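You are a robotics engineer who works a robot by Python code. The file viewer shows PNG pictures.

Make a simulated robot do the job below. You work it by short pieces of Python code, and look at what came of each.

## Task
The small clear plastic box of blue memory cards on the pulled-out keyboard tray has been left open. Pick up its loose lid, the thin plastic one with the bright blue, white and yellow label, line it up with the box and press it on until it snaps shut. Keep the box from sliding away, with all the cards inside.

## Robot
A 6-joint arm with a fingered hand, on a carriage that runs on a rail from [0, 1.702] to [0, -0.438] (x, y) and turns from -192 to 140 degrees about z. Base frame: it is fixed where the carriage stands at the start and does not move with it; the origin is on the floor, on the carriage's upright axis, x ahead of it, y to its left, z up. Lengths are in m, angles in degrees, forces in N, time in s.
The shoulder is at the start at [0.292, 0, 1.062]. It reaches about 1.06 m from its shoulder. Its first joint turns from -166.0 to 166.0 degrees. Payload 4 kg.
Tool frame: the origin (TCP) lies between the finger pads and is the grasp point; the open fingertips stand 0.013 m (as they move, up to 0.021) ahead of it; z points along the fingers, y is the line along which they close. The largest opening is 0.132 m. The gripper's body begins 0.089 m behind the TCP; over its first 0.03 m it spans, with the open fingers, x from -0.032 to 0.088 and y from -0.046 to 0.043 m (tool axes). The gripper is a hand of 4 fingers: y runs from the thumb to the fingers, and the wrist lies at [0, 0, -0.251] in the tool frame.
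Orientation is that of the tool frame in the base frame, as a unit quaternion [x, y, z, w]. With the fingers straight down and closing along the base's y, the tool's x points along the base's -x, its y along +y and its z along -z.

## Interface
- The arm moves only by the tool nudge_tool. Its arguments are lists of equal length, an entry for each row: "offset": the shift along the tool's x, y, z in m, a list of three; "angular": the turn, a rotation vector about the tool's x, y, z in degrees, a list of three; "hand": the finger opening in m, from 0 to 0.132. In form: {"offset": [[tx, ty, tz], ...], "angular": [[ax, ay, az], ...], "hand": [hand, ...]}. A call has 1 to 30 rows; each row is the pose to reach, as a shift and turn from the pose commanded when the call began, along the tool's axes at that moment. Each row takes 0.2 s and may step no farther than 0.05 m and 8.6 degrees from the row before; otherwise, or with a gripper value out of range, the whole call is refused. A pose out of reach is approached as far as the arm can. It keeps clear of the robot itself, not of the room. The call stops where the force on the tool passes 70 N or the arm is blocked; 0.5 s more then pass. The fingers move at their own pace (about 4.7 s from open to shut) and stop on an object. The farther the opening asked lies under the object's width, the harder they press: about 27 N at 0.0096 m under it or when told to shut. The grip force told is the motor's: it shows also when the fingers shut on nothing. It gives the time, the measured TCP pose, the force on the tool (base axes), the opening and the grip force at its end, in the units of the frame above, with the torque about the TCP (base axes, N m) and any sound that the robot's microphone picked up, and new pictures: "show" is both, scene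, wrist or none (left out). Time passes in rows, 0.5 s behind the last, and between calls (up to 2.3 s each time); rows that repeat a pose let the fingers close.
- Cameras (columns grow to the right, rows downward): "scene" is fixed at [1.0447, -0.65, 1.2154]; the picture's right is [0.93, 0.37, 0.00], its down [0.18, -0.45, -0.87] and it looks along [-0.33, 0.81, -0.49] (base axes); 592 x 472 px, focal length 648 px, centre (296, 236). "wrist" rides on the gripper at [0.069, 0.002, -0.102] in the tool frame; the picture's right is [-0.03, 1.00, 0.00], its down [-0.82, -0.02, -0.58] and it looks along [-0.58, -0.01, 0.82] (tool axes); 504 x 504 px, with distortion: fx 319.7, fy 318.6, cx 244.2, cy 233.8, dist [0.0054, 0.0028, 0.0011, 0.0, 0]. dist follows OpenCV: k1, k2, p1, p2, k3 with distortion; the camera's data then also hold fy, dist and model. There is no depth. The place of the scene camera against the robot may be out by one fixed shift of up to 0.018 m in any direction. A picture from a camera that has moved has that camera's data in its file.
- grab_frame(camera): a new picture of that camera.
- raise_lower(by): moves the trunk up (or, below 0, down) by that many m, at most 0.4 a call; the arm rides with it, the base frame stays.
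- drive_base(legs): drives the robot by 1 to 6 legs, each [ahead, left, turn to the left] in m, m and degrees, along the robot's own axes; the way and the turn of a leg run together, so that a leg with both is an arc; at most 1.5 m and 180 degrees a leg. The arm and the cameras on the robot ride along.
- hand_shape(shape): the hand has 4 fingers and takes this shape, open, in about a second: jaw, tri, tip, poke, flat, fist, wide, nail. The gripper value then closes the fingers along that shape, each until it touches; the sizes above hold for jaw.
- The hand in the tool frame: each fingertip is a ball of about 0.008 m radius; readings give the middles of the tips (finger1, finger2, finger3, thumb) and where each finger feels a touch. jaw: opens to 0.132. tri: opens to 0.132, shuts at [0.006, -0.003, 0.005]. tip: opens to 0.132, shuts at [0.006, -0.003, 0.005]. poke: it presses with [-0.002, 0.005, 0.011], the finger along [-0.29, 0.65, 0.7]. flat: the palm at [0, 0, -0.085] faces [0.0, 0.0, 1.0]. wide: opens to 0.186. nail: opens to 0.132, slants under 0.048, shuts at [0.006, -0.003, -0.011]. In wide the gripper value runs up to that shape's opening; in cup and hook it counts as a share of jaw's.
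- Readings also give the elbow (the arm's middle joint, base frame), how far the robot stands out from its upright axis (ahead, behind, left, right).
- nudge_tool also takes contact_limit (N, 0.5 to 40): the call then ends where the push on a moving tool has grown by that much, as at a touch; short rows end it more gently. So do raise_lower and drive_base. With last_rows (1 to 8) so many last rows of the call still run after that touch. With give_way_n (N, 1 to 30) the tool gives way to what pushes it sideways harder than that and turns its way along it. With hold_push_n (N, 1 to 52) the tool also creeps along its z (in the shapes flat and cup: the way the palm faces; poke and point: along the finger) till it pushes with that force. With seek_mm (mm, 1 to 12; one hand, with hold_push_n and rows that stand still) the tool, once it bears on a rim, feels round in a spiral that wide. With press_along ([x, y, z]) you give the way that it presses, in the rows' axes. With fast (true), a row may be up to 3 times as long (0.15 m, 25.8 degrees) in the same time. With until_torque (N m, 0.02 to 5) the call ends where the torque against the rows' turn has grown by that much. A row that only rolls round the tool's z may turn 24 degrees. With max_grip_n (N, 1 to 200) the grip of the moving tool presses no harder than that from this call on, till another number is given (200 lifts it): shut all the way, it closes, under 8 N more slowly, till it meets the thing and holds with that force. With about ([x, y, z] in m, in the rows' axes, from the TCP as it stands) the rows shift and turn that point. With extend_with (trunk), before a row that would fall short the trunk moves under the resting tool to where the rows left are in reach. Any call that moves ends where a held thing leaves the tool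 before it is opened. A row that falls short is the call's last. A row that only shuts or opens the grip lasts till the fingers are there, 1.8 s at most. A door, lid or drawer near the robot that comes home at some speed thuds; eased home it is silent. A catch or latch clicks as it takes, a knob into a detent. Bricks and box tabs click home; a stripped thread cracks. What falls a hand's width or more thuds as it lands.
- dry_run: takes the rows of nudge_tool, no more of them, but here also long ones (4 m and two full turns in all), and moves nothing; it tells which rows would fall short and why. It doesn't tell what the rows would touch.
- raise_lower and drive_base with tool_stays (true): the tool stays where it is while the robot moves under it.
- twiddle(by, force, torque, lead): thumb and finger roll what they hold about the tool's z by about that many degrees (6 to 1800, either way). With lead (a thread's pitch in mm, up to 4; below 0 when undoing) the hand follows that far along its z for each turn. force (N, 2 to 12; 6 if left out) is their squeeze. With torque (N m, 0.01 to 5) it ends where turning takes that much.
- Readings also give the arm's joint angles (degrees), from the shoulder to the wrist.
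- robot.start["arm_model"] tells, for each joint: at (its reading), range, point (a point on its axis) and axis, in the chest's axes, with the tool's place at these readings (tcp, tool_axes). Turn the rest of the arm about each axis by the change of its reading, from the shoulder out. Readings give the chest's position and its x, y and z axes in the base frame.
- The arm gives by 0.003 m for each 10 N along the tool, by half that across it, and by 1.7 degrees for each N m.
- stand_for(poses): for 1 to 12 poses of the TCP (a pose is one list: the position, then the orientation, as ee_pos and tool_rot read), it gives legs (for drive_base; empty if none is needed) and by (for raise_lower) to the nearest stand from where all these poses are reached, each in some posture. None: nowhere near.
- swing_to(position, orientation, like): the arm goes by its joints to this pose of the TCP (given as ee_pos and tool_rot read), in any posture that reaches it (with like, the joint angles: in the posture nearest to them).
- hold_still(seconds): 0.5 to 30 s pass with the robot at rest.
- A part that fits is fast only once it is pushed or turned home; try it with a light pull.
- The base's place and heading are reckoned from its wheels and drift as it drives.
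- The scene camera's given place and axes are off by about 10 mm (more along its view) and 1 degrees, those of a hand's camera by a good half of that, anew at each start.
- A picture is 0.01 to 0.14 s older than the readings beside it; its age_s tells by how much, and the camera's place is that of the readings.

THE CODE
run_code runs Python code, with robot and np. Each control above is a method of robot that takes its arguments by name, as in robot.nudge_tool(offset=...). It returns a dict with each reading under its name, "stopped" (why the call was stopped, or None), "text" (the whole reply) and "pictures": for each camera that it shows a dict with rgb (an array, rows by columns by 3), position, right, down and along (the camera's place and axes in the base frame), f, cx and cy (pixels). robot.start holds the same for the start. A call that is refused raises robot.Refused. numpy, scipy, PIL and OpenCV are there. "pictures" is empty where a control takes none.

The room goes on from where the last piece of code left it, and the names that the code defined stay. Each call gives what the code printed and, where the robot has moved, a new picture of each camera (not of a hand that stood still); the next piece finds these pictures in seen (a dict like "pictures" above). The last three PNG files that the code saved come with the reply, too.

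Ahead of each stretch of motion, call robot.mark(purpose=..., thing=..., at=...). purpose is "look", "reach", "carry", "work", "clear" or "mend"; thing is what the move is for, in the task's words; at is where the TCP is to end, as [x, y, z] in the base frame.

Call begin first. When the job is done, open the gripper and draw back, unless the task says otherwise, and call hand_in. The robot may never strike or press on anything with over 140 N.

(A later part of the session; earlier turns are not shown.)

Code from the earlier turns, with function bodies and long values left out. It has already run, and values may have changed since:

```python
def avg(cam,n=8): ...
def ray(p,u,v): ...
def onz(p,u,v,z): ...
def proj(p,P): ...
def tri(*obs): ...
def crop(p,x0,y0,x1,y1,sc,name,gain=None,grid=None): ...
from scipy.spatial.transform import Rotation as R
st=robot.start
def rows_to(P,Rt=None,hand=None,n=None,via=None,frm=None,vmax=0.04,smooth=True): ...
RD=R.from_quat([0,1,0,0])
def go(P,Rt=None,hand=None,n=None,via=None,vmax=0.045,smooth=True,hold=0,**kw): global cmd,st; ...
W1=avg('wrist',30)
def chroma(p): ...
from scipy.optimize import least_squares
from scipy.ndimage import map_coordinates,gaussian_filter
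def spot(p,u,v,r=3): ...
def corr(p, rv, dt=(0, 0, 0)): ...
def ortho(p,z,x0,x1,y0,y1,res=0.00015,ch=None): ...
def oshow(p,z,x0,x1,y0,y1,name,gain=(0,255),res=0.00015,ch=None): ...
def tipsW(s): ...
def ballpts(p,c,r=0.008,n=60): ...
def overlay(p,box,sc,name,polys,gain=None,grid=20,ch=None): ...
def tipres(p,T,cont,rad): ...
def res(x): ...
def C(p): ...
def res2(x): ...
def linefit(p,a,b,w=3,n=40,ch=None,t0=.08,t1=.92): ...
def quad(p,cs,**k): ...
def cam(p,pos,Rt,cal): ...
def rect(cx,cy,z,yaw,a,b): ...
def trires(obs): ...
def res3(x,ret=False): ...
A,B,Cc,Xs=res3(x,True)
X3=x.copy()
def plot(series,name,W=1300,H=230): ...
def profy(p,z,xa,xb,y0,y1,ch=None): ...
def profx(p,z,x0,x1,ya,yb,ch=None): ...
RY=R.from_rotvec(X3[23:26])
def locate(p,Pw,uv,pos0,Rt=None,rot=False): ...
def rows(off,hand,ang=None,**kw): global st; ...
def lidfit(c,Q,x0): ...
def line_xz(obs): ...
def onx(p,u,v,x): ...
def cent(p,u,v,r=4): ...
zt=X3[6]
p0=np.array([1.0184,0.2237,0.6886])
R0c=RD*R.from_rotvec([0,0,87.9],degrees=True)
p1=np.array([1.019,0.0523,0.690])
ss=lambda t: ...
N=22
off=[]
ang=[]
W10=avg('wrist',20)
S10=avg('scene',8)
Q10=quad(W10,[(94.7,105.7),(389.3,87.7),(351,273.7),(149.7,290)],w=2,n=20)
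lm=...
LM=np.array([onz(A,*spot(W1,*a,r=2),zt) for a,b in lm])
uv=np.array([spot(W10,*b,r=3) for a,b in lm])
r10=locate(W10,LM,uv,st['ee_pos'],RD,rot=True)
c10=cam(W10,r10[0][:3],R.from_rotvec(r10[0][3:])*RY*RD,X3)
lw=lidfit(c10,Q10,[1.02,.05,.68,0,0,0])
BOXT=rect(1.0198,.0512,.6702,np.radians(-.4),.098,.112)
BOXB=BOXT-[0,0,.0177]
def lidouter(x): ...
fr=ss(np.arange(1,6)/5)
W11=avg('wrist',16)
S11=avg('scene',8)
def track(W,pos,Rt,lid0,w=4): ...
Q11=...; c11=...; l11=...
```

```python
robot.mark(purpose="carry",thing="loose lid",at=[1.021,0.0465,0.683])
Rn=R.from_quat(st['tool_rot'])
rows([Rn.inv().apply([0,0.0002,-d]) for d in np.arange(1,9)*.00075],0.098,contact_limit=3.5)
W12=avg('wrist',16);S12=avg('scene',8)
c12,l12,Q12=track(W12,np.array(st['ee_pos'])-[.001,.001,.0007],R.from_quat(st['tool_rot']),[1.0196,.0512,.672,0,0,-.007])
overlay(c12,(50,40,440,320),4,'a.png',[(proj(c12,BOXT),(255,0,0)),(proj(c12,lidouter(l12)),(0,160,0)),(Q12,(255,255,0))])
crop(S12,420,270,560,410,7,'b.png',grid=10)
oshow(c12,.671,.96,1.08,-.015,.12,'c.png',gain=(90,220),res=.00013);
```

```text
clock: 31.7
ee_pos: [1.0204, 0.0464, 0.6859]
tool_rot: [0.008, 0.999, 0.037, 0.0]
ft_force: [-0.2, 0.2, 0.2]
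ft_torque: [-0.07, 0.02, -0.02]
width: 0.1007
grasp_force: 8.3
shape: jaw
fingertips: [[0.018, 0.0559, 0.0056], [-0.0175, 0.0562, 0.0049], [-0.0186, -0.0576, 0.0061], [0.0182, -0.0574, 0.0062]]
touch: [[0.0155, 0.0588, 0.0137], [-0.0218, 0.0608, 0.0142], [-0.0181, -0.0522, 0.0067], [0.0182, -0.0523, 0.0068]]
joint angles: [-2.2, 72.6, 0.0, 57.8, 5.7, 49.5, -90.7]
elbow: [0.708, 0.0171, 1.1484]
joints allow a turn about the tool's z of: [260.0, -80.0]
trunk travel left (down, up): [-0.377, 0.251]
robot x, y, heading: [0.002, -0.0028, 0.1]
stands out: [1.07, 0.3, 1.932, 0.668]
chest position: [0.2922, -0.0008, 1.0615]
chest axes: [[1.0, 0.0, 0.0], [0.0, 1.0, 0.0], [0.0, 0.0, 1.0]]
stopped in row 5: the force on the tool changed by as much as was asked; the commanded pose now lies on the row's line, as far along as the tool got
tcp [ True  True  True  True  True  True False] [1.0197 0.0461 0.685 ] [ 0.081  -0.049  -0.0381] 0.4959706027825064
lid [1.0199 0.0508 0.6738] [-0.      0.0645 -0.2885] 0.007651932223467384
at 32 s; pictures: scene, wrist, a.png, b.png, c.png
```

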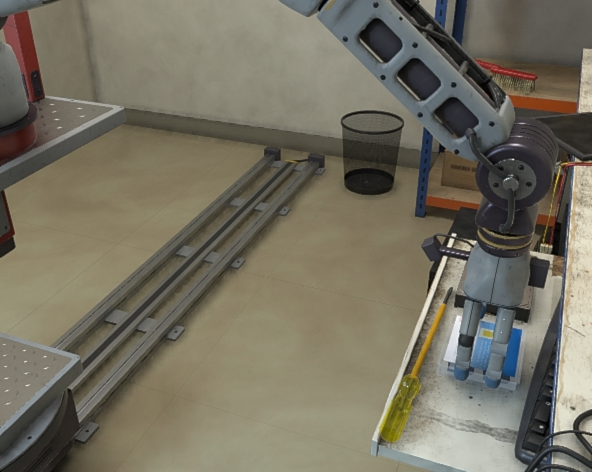

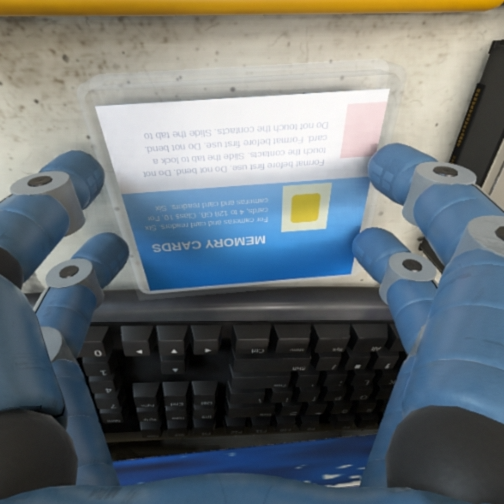

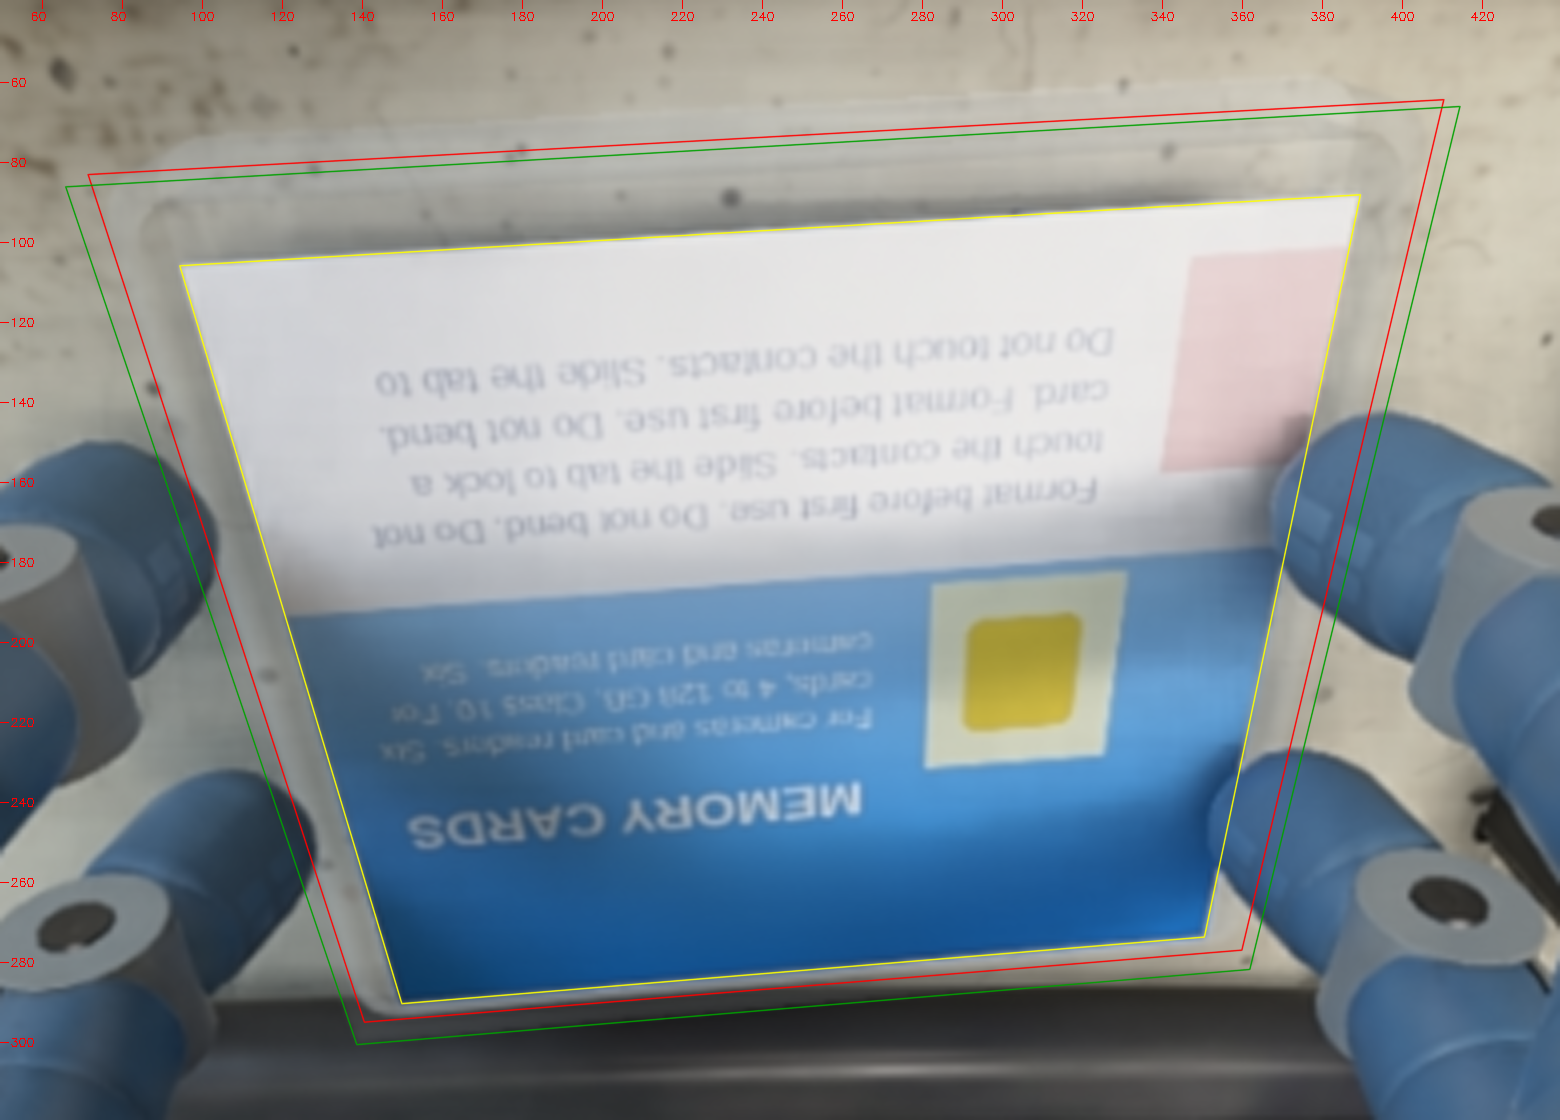

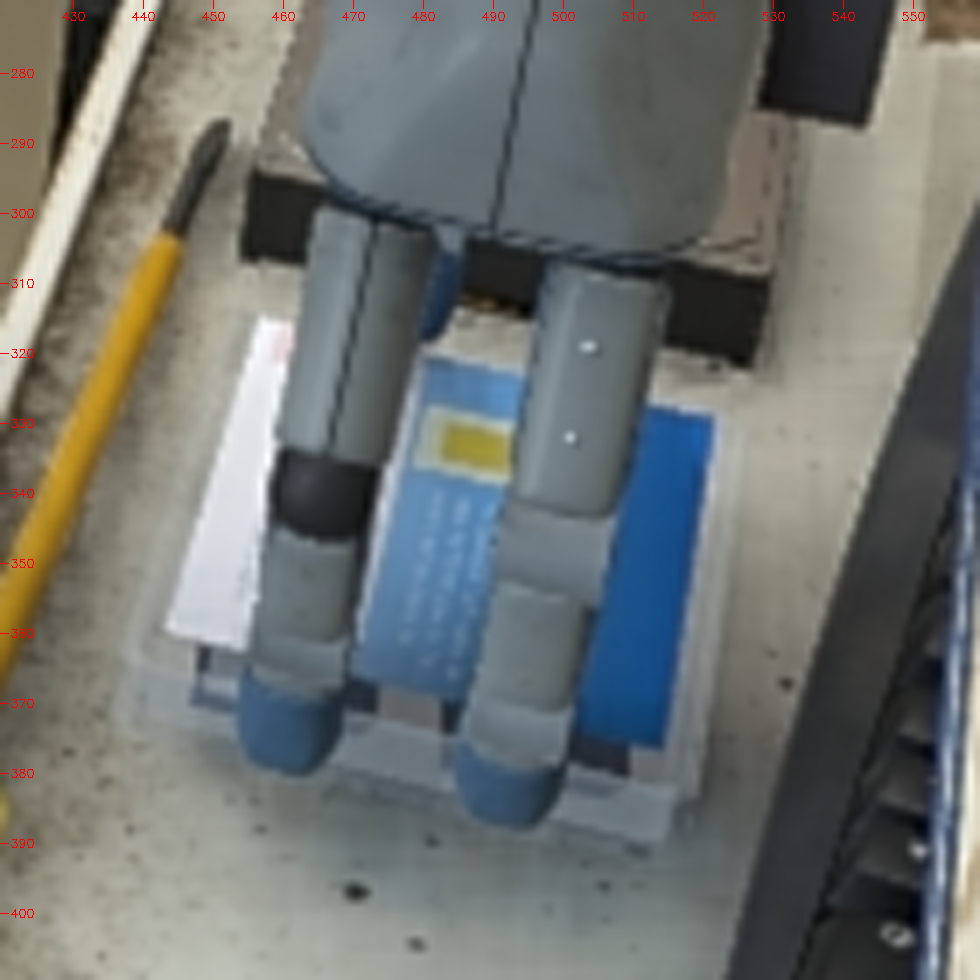

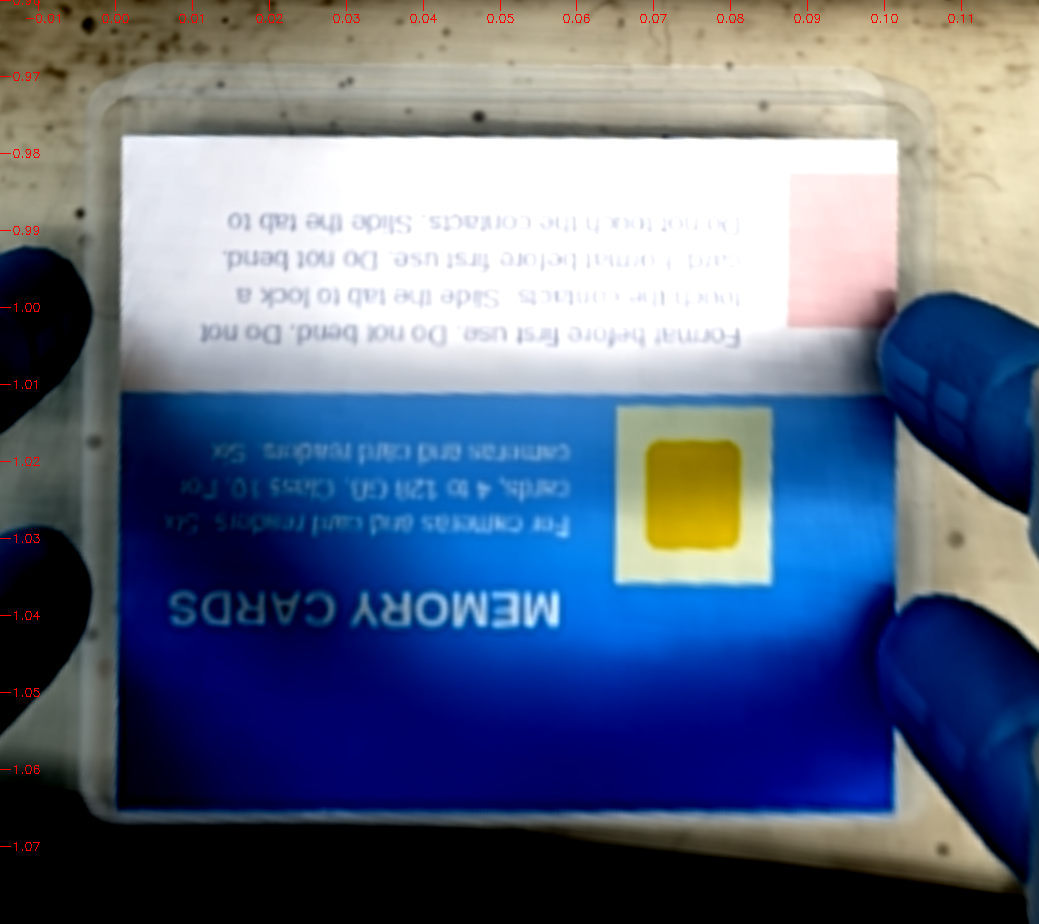

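```python
robot.mark(purpose="work",thing="loose lid",at=[1.0205,0.0464,0.684])
Rn=R.from_quat(st['tool_rot']);dn=Rn.inv().apply([0,0,-1])
rows([[0,0,0]]*7,0.098,hold_push_n=14,press_along=dn.tolist())
W13=avg('wrist',16);S13=avg('scene',8)
c13,l13,Q13=track(W13,np.array(st['ee_pos'])-[.001,.001,.0007],R.from_quat(st['tool_rot']),[1.0196,.0512,.673,0,0,-.007],w=3)
crop(S13,420,270,560,410,7,'b.png',grid=10)
oshow(c13,.671,.96,1.08,-.015,.12,'c.png',gain=(60,220),res=.00013);
```

```text
clock: 33.6
ee_pos: [1.0211, 0.0458, 0.6812]
tool_rot: [0.007, 0.999, 0.047, 0.003]
ft_force: [-1.0, -0.1, 12.3]
mean force: [-1.22, -1.12, 10.24]
ft_torque: [0.55, -0.03, 0.04]
width: 0.0998
grasp_force: 5.7
shape: jaw
fingertips: [[0.018, 0.0559, 0.0056], [-0.0175, 0.0562, 0.0049], [-0.0186, -0.0576, 0.0061], [0.0182, -0.0574, 0.0062]]
touch: [[0.0175, 0.0573, 0.0128], [-0.019, 0.0575, 0.0125], [-0.018, -0.0513, 0.006], [0.0178, -0.0518, 0.0032]]
joint angles: [-1.8, 73.2, 0.0, 57.4, 7.0, 49.1, -91.9]
elbow: [0.7107, 0.0118, 1.1456]
joints allow a turn about the tool's z of: [260.0, -80.0]
trunk travel left (down, up): [-0.377, 0.251]
robot x, y, heading: [0.002, -0.0028, 0.1]
stands out: [1.071, 0.3, 1.932, 0.668]
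chest position: [0.2918, -0.0008, 1.0617]
chest axes: [[1.0, 0.0, 0.0005], [0.0, 1.0, 0.0001], [-0.0005, -0.0001, 1.0]]
tcp [ True  True  True  True False  True False] [1.021  0.0459 0.6808] [-0.0542  0.0993 -0.039 ] 0.205928104741389
lid [1.0206 0.0508 0.6737] [-1.5755  0.2092 -0.6817] 0.10971677407755465
at 34 s; pictures: scene, wrist, b.png, c.png
```

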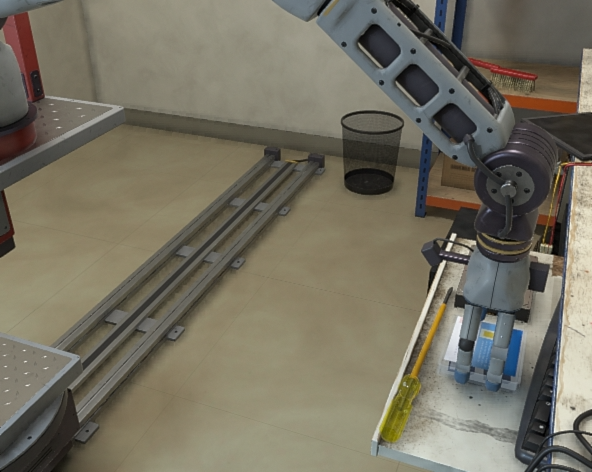

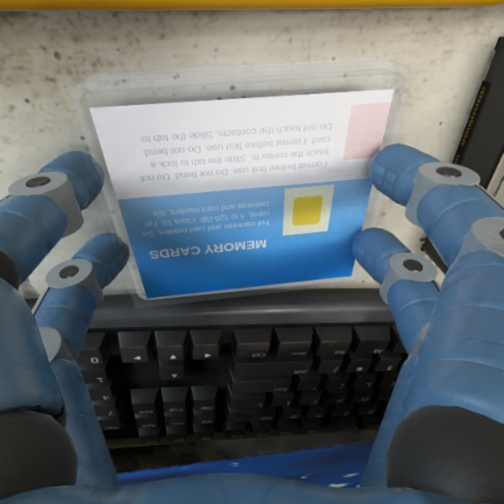

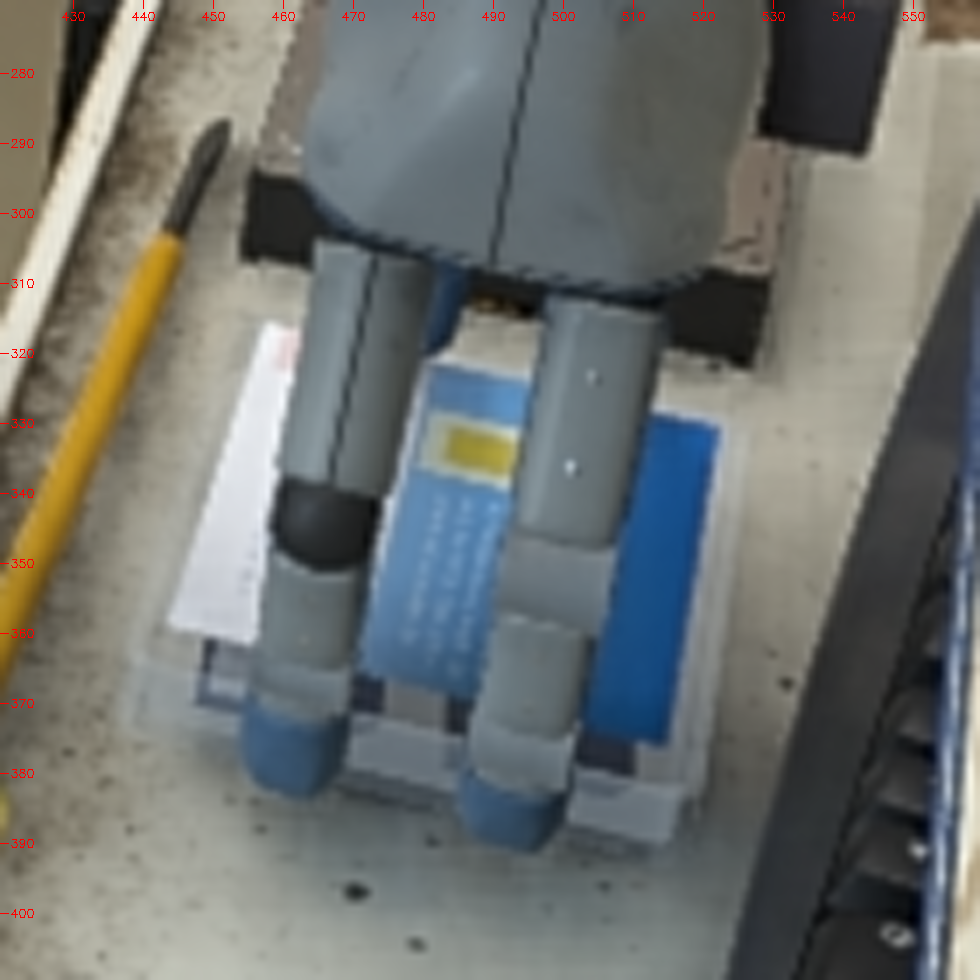

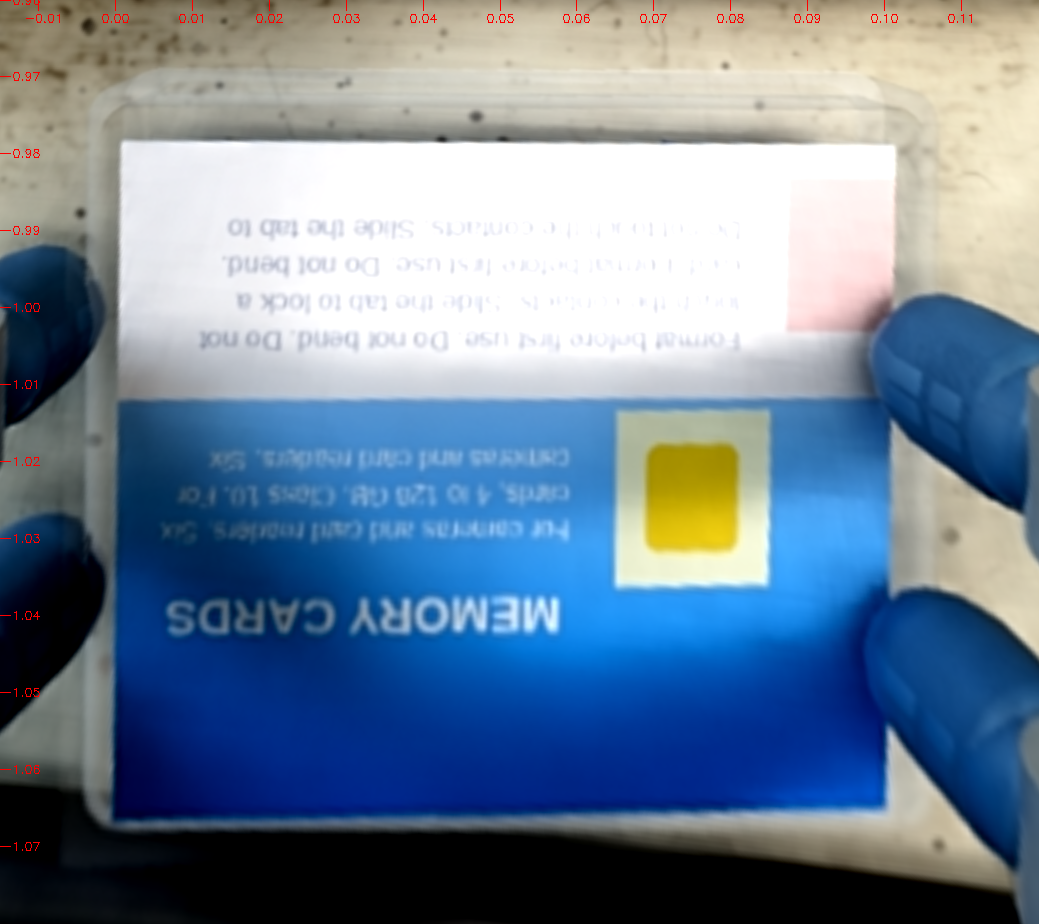

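```python
robot.mark(purpose="reach",thing="loose lid",at=[1.021,0.0515,0.697])
Rc=R.from_quat([0.008,0.999,0.038,0.0]);pc=np.array([1.0211,0.0459,0.6775])
Rt=R.from_rotvec([0,0,-.3],degrees=True)*RD;rvv=(Rc.inv()*Rt).as_rotvec(degrees=True)
#      dy      dz     turn  hand
T=[(-.001,.0012,0,.102),(-.003,.003,0,.106),(-.005,.0052,0,.110),(-.006,.009,0,.113),(-.0055,.014,.2,.113),(-.003,.0185,.55,.113),
   (.001,.021,.85,.108),(.0045,.0215,1,.100),(.0056,.0215,1,.092),(.0056,.021,1,.086),(.0056,.0205,1,.080),(.0056,.020,1,.074),(.0056,.0195,1,.074)]
rows([Rc.inv().apply([0,t[0],t[1]]) for t in T],[t[3] for t in T],ang=[(rvv*t[2]).tolist() for t in T])
W14=avg('wrist',20);S14=avg('scene',10)
c14,l14,Q14=track(W14,np.array(st['ee_pos'])-[.001,.001,.0007],R.from_quat(st['tool_rot']),[1.0204,.051,.6725,0,0,-.007],w=6)
overlay(c14,(50,30,440,310),4,'a.png',[(proj(c14,BOXT),(255,0,0)),(proj(c14,lidouter(l14)),(0,160,0)),(Q14,(255,255,0))])
crop(S14,420,270,560,410,7,'b.png',grid=10)
oshow(c14,.671,.96,1.08,-.015,.12,'c.png',gain=(60,220),res=.00013);
```

```text
clock: 37.5
ee_pos: [1.0203, 0.0527, 0.6955]
tool_rot: [0.002, 1.0, 0.002, 0.003]
ft_force: [0.2, -0.3, 0.2]
ft_torque: [0.0, 0.02, -0.04]
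width: 0.0737
grasp_force: 0.1
shape: jaw
fingertips: [[0.0181, 0.0452, 0.0045], [-0.0172, 0.0439, 0.0055], [-0.0181, -0.0457, 0.0048], [0.0183, -0.0452, 0.0046]]
joint angles: [-4.1, 71.7, 0.0, 58.2, 0.2, 49.8, -85.7]
elbow: [0.7056, 0.0296, 1.1564]
joints allow a turn about the tool's z of: [250.0, -80.0]
trunk travel left (down, up): [-0.377, 0.251]
robot x, y, heading: [0.002, -0.0028, 0.1]
stands out: [1.071, 0.3, 1.932, 0.668]
chest position: [0.2922, -0.0008, 1.0615]
chest axes: [[1.0, 0.0, 0.0], [0.0, 1.0, 0.0], [0.0, 0.0, 1.0]]
tcp [ True  True  True  True False  True False] [1.0202 0.0529 0.6939] [-0.017   0.091  -0.0711] 0.18002536239129086
lid [1.0204 0.0521 0.6739] [-2.7596 -0.2768 -0.6592] 1.6204269140984593
at 37 s; pictures: scene, wrist, a.png, b.png, c.png
```

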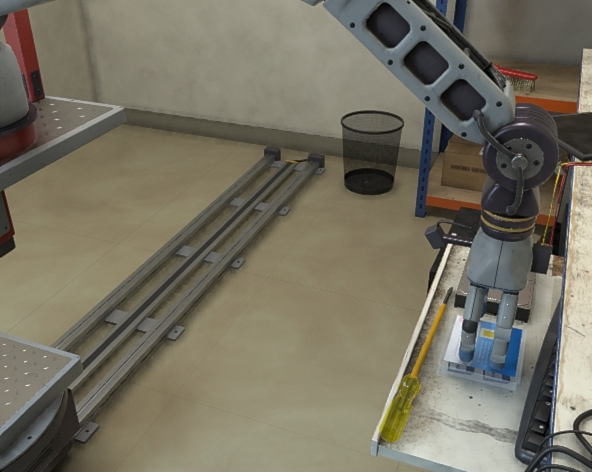

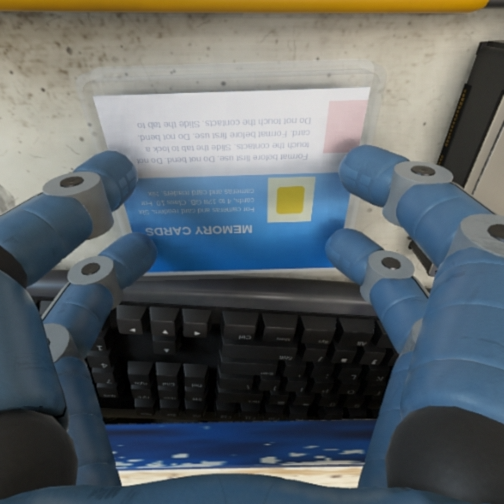

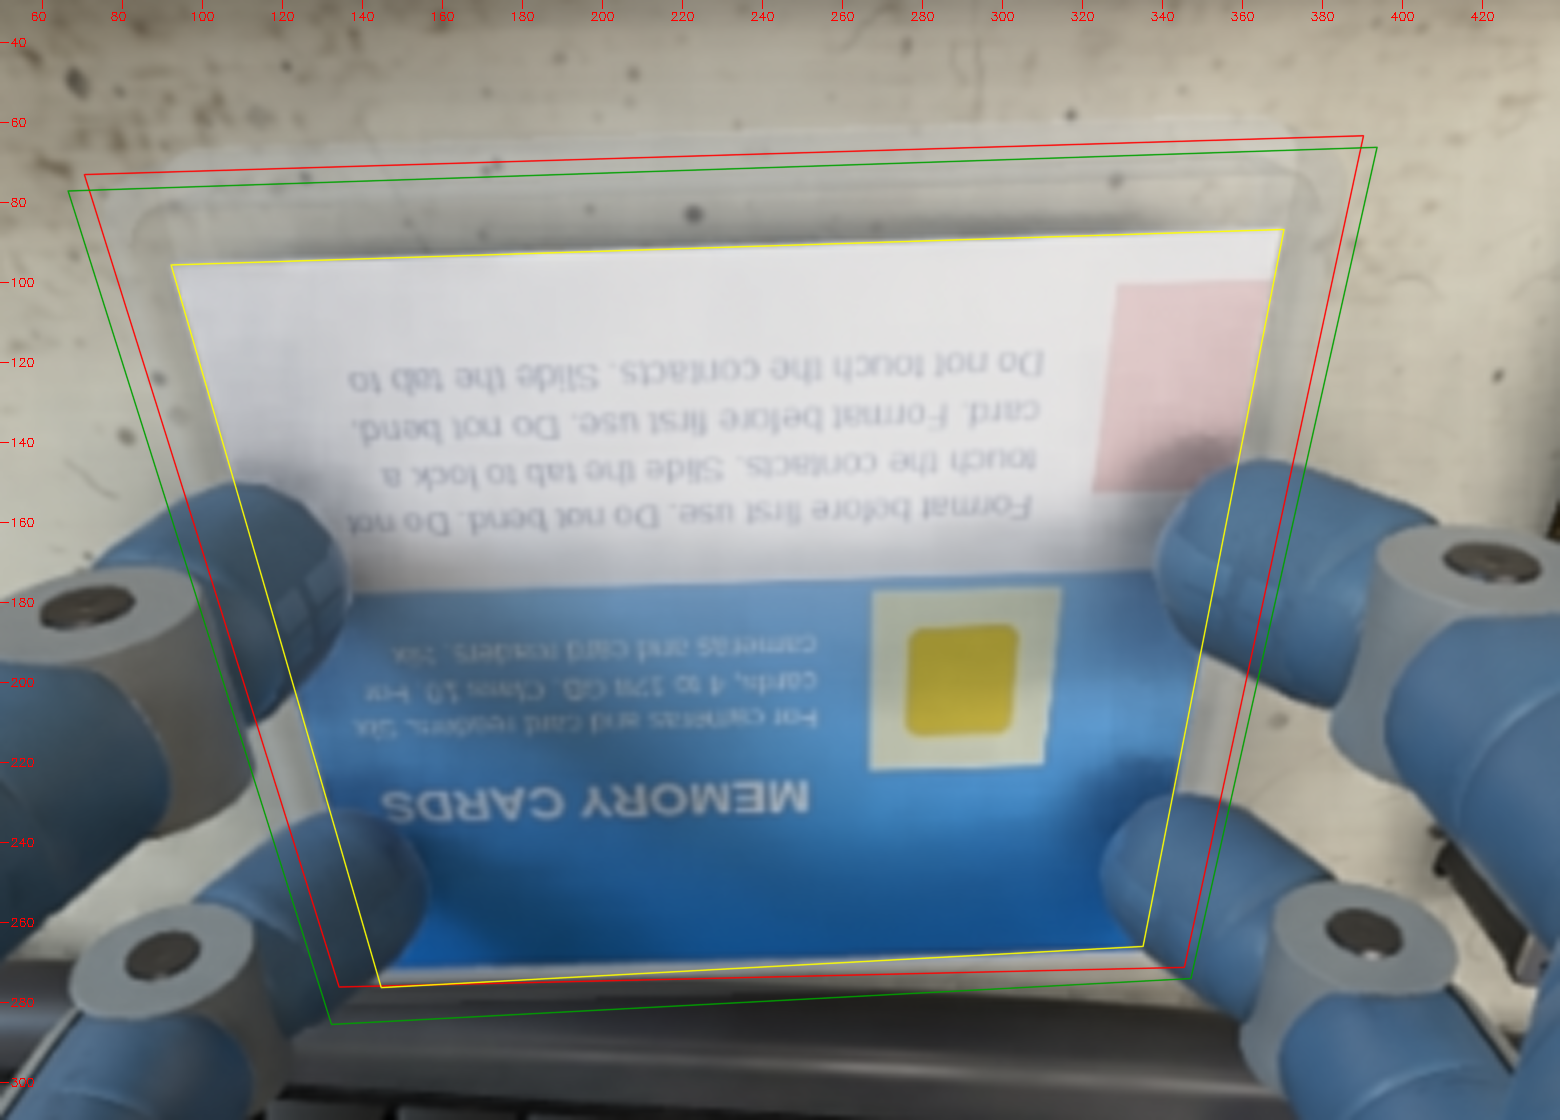

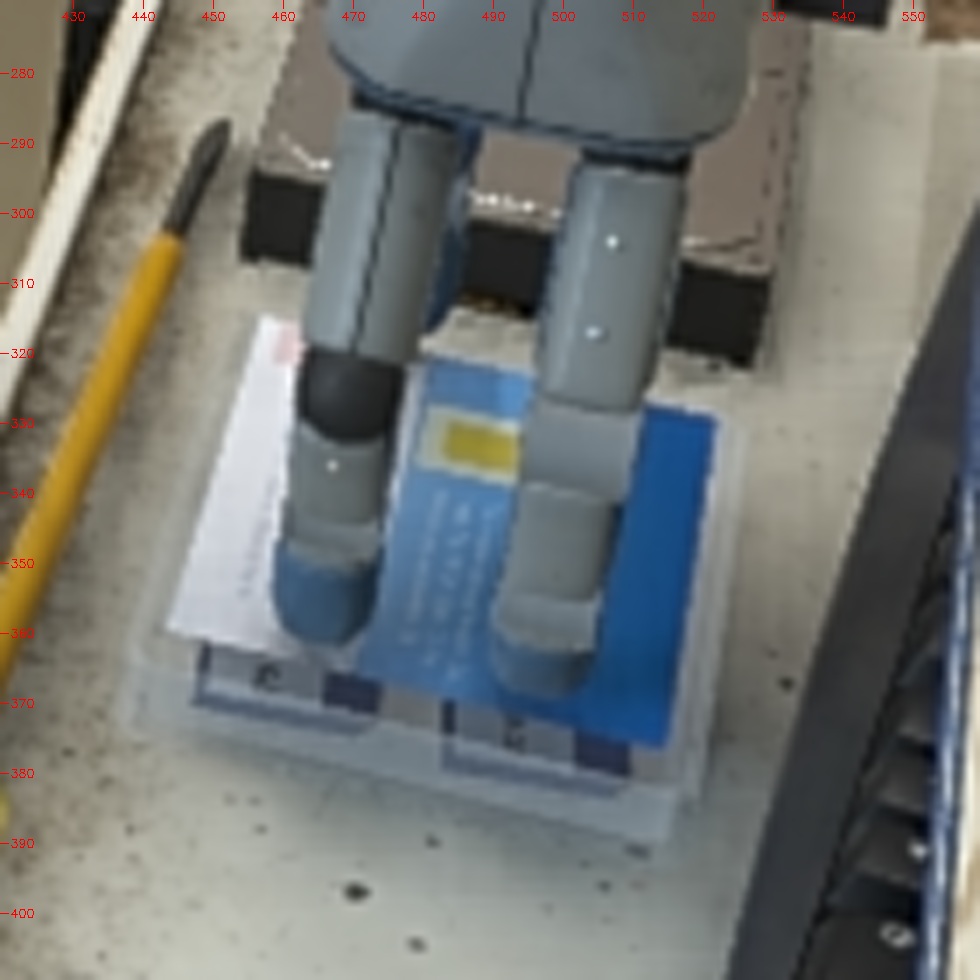

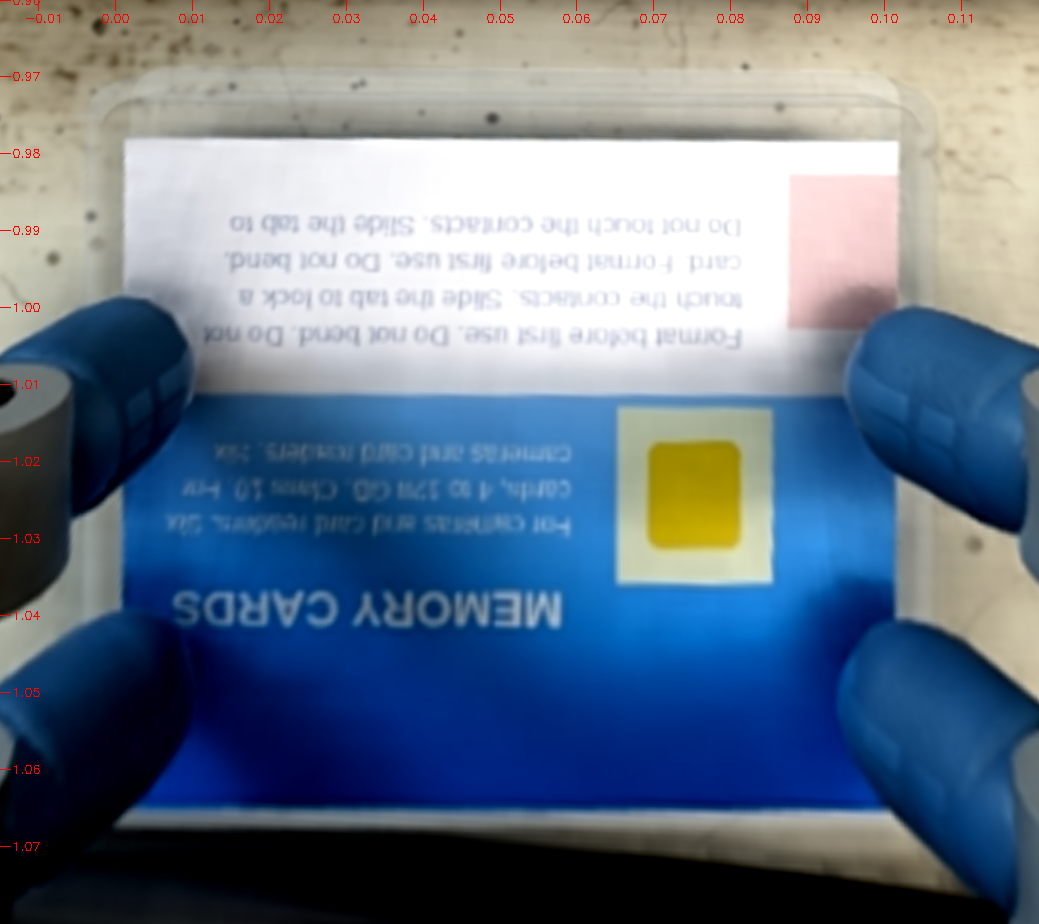

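```python
robot.mark(purpose="work",thing="loose lid",at=[1.0203,0.0517,0.686])
rows([[0,-.0005,.002],[0,-.001,.005],[0,-.001,.007],[0,-.001,.0085],[0,-.001,.010],[0,-.001,.0115],[0,-.001,.013],[0,-.001,.0145],[0,-.001,.016],[0,-.001,.017],[0,-.001,.017],[0,-.001,.017]],0.074)
W15=avg('wrist',16);S15=avg('scene',8)
def lidfit2(c,W,x0):
    # level-free fit on visible label edges
    x=np.array(x0,float)
    for it,w in enumerate((2.5,1.5)):
        cor=lambda x:R.from_rotvec([x[3],x[4],0]).apply(R.from_rotvec([0,0,x[5]]).apply(rect(0,0,0,0,X3[12],X3[13])))+x[:3]
        Q=proj(c,cor(x));segs=[(0,1,.05,.95),(1,2,.03,.25),(2,3,.12,.88),(3,0,.75,.97)];obs=[]
        for i,j,t0,t1 in segs:
            l=linefit(W,Q[i],Q[j],w=w,n=14,t0=t0,t1=t1);l=l/np.linalg.norm(l[:2])
            for t in (t0,t1):
                q=Q[i]+(Q[j]-Q[i])*t;obs.append((i,j,q-l[:2]*(l@np.r_[q,1])))
        def f(x):
            Q=proj(c,cor(x));r=[]
            for i,j,q in obs:
                d=Q[j]-Q[i];d/=np.linalg.norm(d);e=q-Q[i];r.append(d[0]*e[1]-d[1]*e[0])
            return np.array(r)
        o=least_squares(f,x,x_scale=.01);x=o.x
    print('lid2',x[:3],np.degrees(x[3:]),np.abs(o.fun).max());return x
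lidfit2(c14,W14,[1.0202,.0513,.673,0,0,-.007])
c15,l15,Q15=track(W15,np.array(st['ee_pos'])-[.000,.000,.001],R.from_quat(st['tool_rot']),[1.0204,.0513,.6725,0,0,-.007],w=3)
lidfit2(c15,W15,[1.0204,.0513,.6725,0,0,-.007])
crop(S15,420,270,560,410,7,'b.png',grid=10)
oshow(c15,.671,.96,1.08,-.015,.12,'c.png',gain=(60,220),res=.00013);
```

```text
clock: 39.9
ee_pos: [1.0225, 0.0512, 0.6887]
tool_rot: [0.002, 1.0, 0.0, 0.002]
ft_force: [-4.5, 1.6, 22.4]
mean force: [-4.54, 0.21, 22.45]
ft_torque: [-0.11, 0.0, 0.0]
width: 0.0742
grasp_force: 0.2
shape: jaw
fingertips: [[0.0181, 0.0452, 0.0045], [-0.0173, 0.0457, 0.0045], [-0.018, -0.0438, 0.005], [0.0183, -0.0452, 0.0046]]
touch: [[0.0203, 0.0465, 0.013], -, [-0.0167, -0.0466, 0.0136], -]
joint angles: [-4.0, 72.8, 0.0, 56.9, 0.0, 50.2, -85.7]
elbow: [0.7055, 0.0277, 1.1493]
joints allow a turn about the tool's z of: [250.0, -80.0]
trunk travel left (down, up): [-0.377, 0.251]
robot x, y, heading: [0.002, -0.0028, 0.1]
stands out: [1.073, 0.3, 1.932, 0.668]
chest position: [0.2914, 0.0005, 1.0626]
chest axes: [[1.0, 0.0001, 0.0009], [-0.0001, 1.0, 0.0], [-0.0009, 0.0, 1.0]]
heard: snap
lid2 [1.0202 0.0513 0.6736] [ 0.0434  0.2396 -0.2803] 0.025876630293723224
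tcp [ True  True  True  True False  True  True] [1.0228 0.0511 0.6871] [-0.0171  2.0643  0.0635] 1.8014450201714622
lid [1.021  0.0512 0.6715] [-0.691   1.2997 -0.8915] 0.7495652377571957
lid2 [1.0209 0.0512 0.6716] [-0.7368  1.1881 -0.8179] 0.4052105413496392
at 40 s; pictures: scene, wrist, b.png, c.png
```

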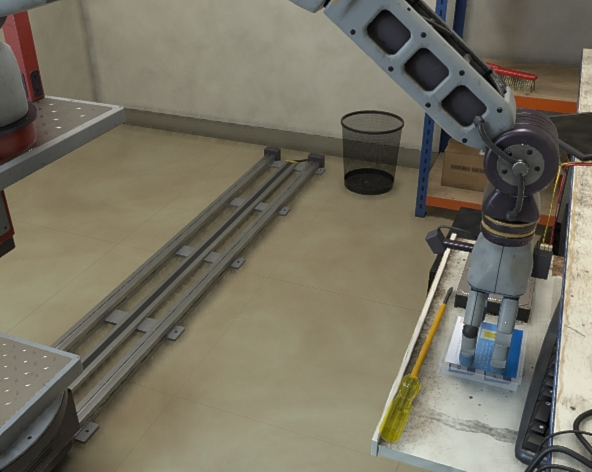

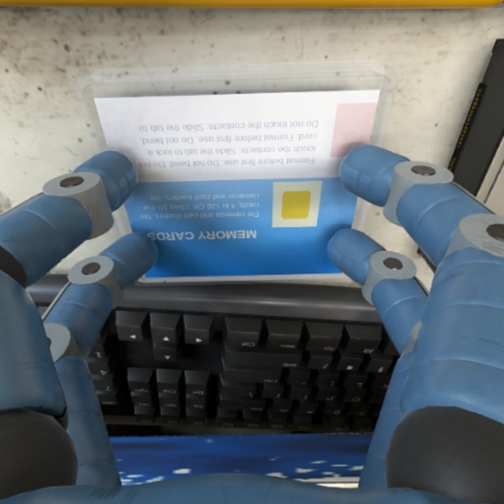

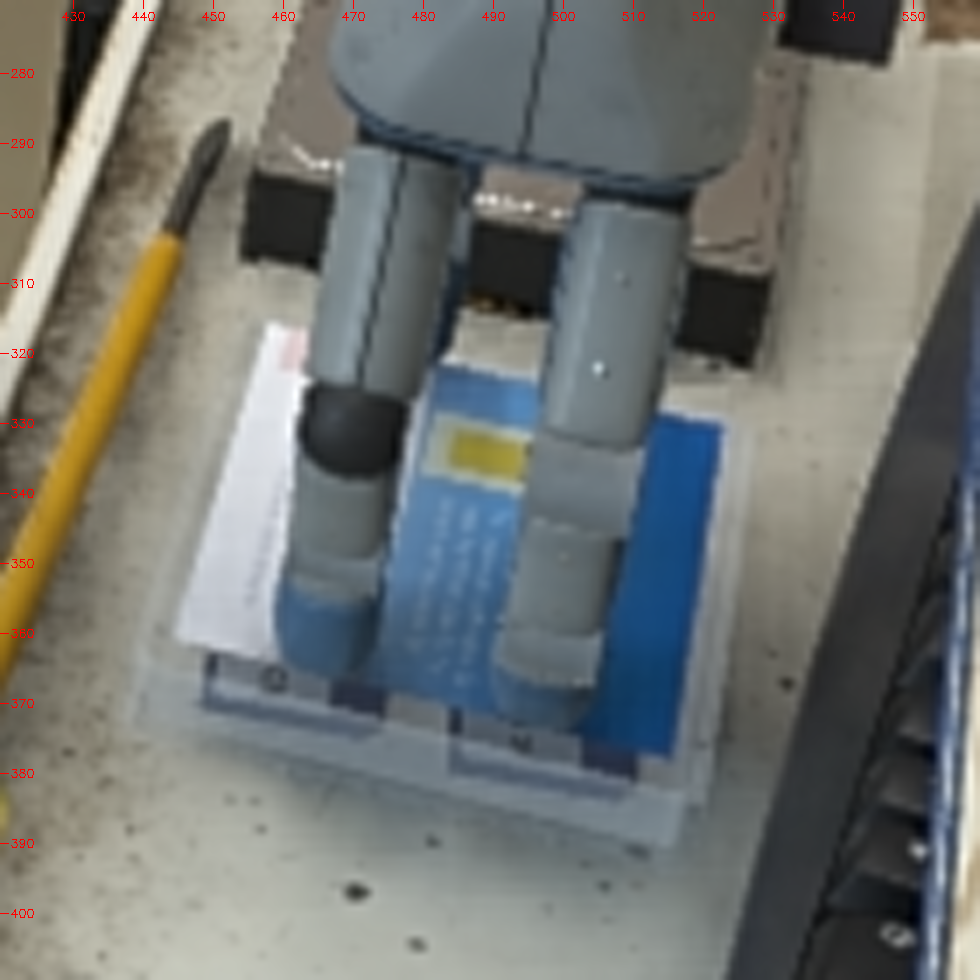

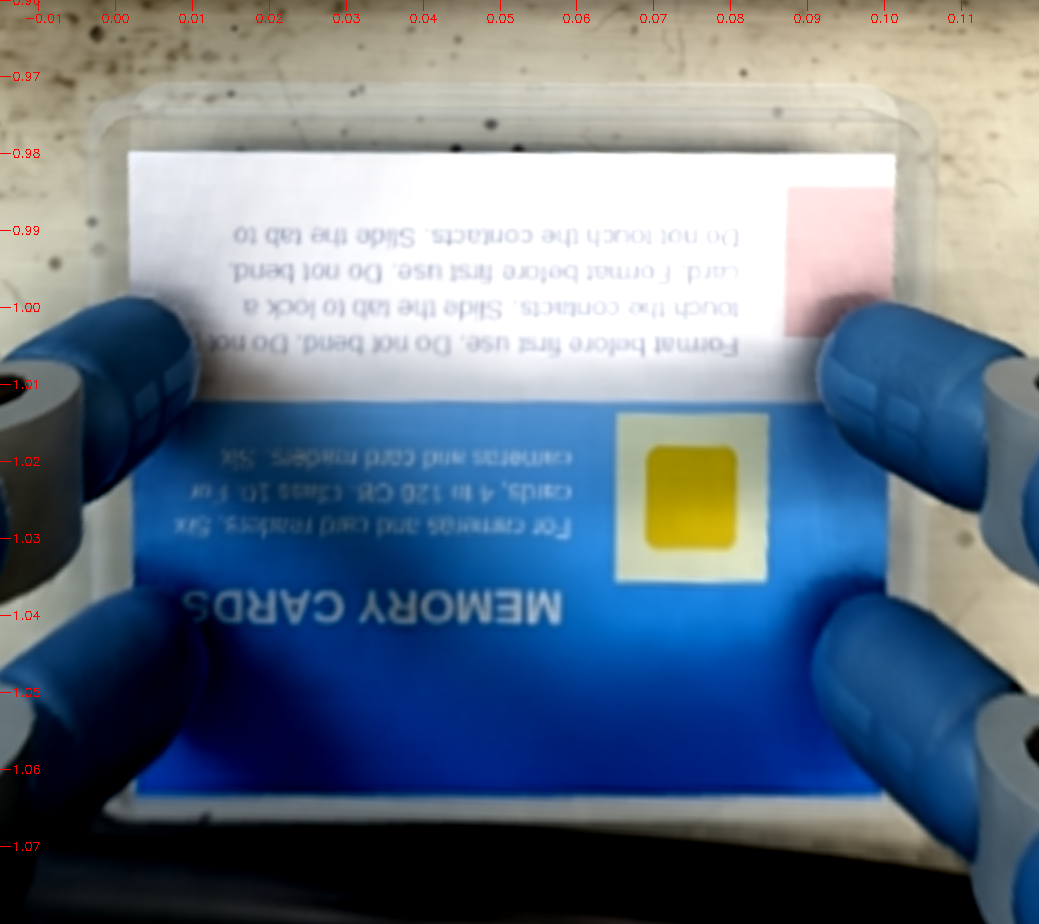

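```python
robot.mark(purpose="reach",thing="lid on the box",at=[1.0212,0.0519,0.683])
zs=[-.005,-.011,-.016,-.018,-.0185,-.0185,-.0185,-.018,-.0175,-.0165,-.0145,-.011,-.0075,-.0053]
rows([[-.001*min(1,i/6),0,z] for i,z in enumerate(zs)],[0.074]*2+[0.120]*12)
W16=avg('wrist',20);S16=avg('scene',12)
c16,l16,Q16=track(W16,np.array(st['ee_pos'])-[.000,.000,.001],R.from_quat(st['tool_rot']),[1.021,.0513,.673,0,0,-.007],w=3)
l16=lidfit2(c16,W16,l16)
crop(S16,420,270,560,410,7,'b.png',grid=10)
oshow(c16,.671,.96,1.08,-.015,.12,'c.png',gain=(60,220),res=.00013);
```

```text
clock: 43.0
ee_pos: [1.022, 0.0515, 0.6842]
tool_rot: [0.003, 1.0, 0.001, -0.001]
ft_force: [-0.4, 0.8, -0.7]
ft_torque: [-0.02, 0.02, 0.01]
width: 0.1197
grasp_force: 0.1
shape: jaw
fingertips: [[0.0185, 0.0681, 0.0048], [-0.018, 0.0682, 0.0054], [-0.0184, -0.0681, 0.0046], [0.0182, -0.0677, 0.0056]]
joint angles: [-4.0, 73.3, 0.0, 56.4, 0.2, 50.4, -85.9]
elbow: [0.7085, 0.0281, 1.1432]
joints allow a turn about the tool's z of: [250.0, -80.0]
trunk travel left (down, up): [-0.377, 0.251]
robot x, y, heading: [0.002, -0.0028, 0.1]
stands out: [1.074, 0.3, 1.932, 0.668]
chest position: [0.2928, -0.0003, 1.0609]
chest axes: [[1.0, 0.0, 0.0], [0.0, 1.0, 0.0], [0.0, 0.0, 1.0]]
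tcp [ True  True  True  True  True  True  True] [1.0214 0.0511 0.683 ] [0.0344 0.0306 0.0361] 0.5189063163502539
lid [1.0216 0.0512 0.6726] [-0.1099  0.1729 -0.3444] 0.14789366223817524
lid2 [1.0216 0.0512 0.6726] [-0.0428  0.2231 -0.3094] 0.011358162317101517
at 43 s; pictures: scene, wrist, b.png, c.png
```

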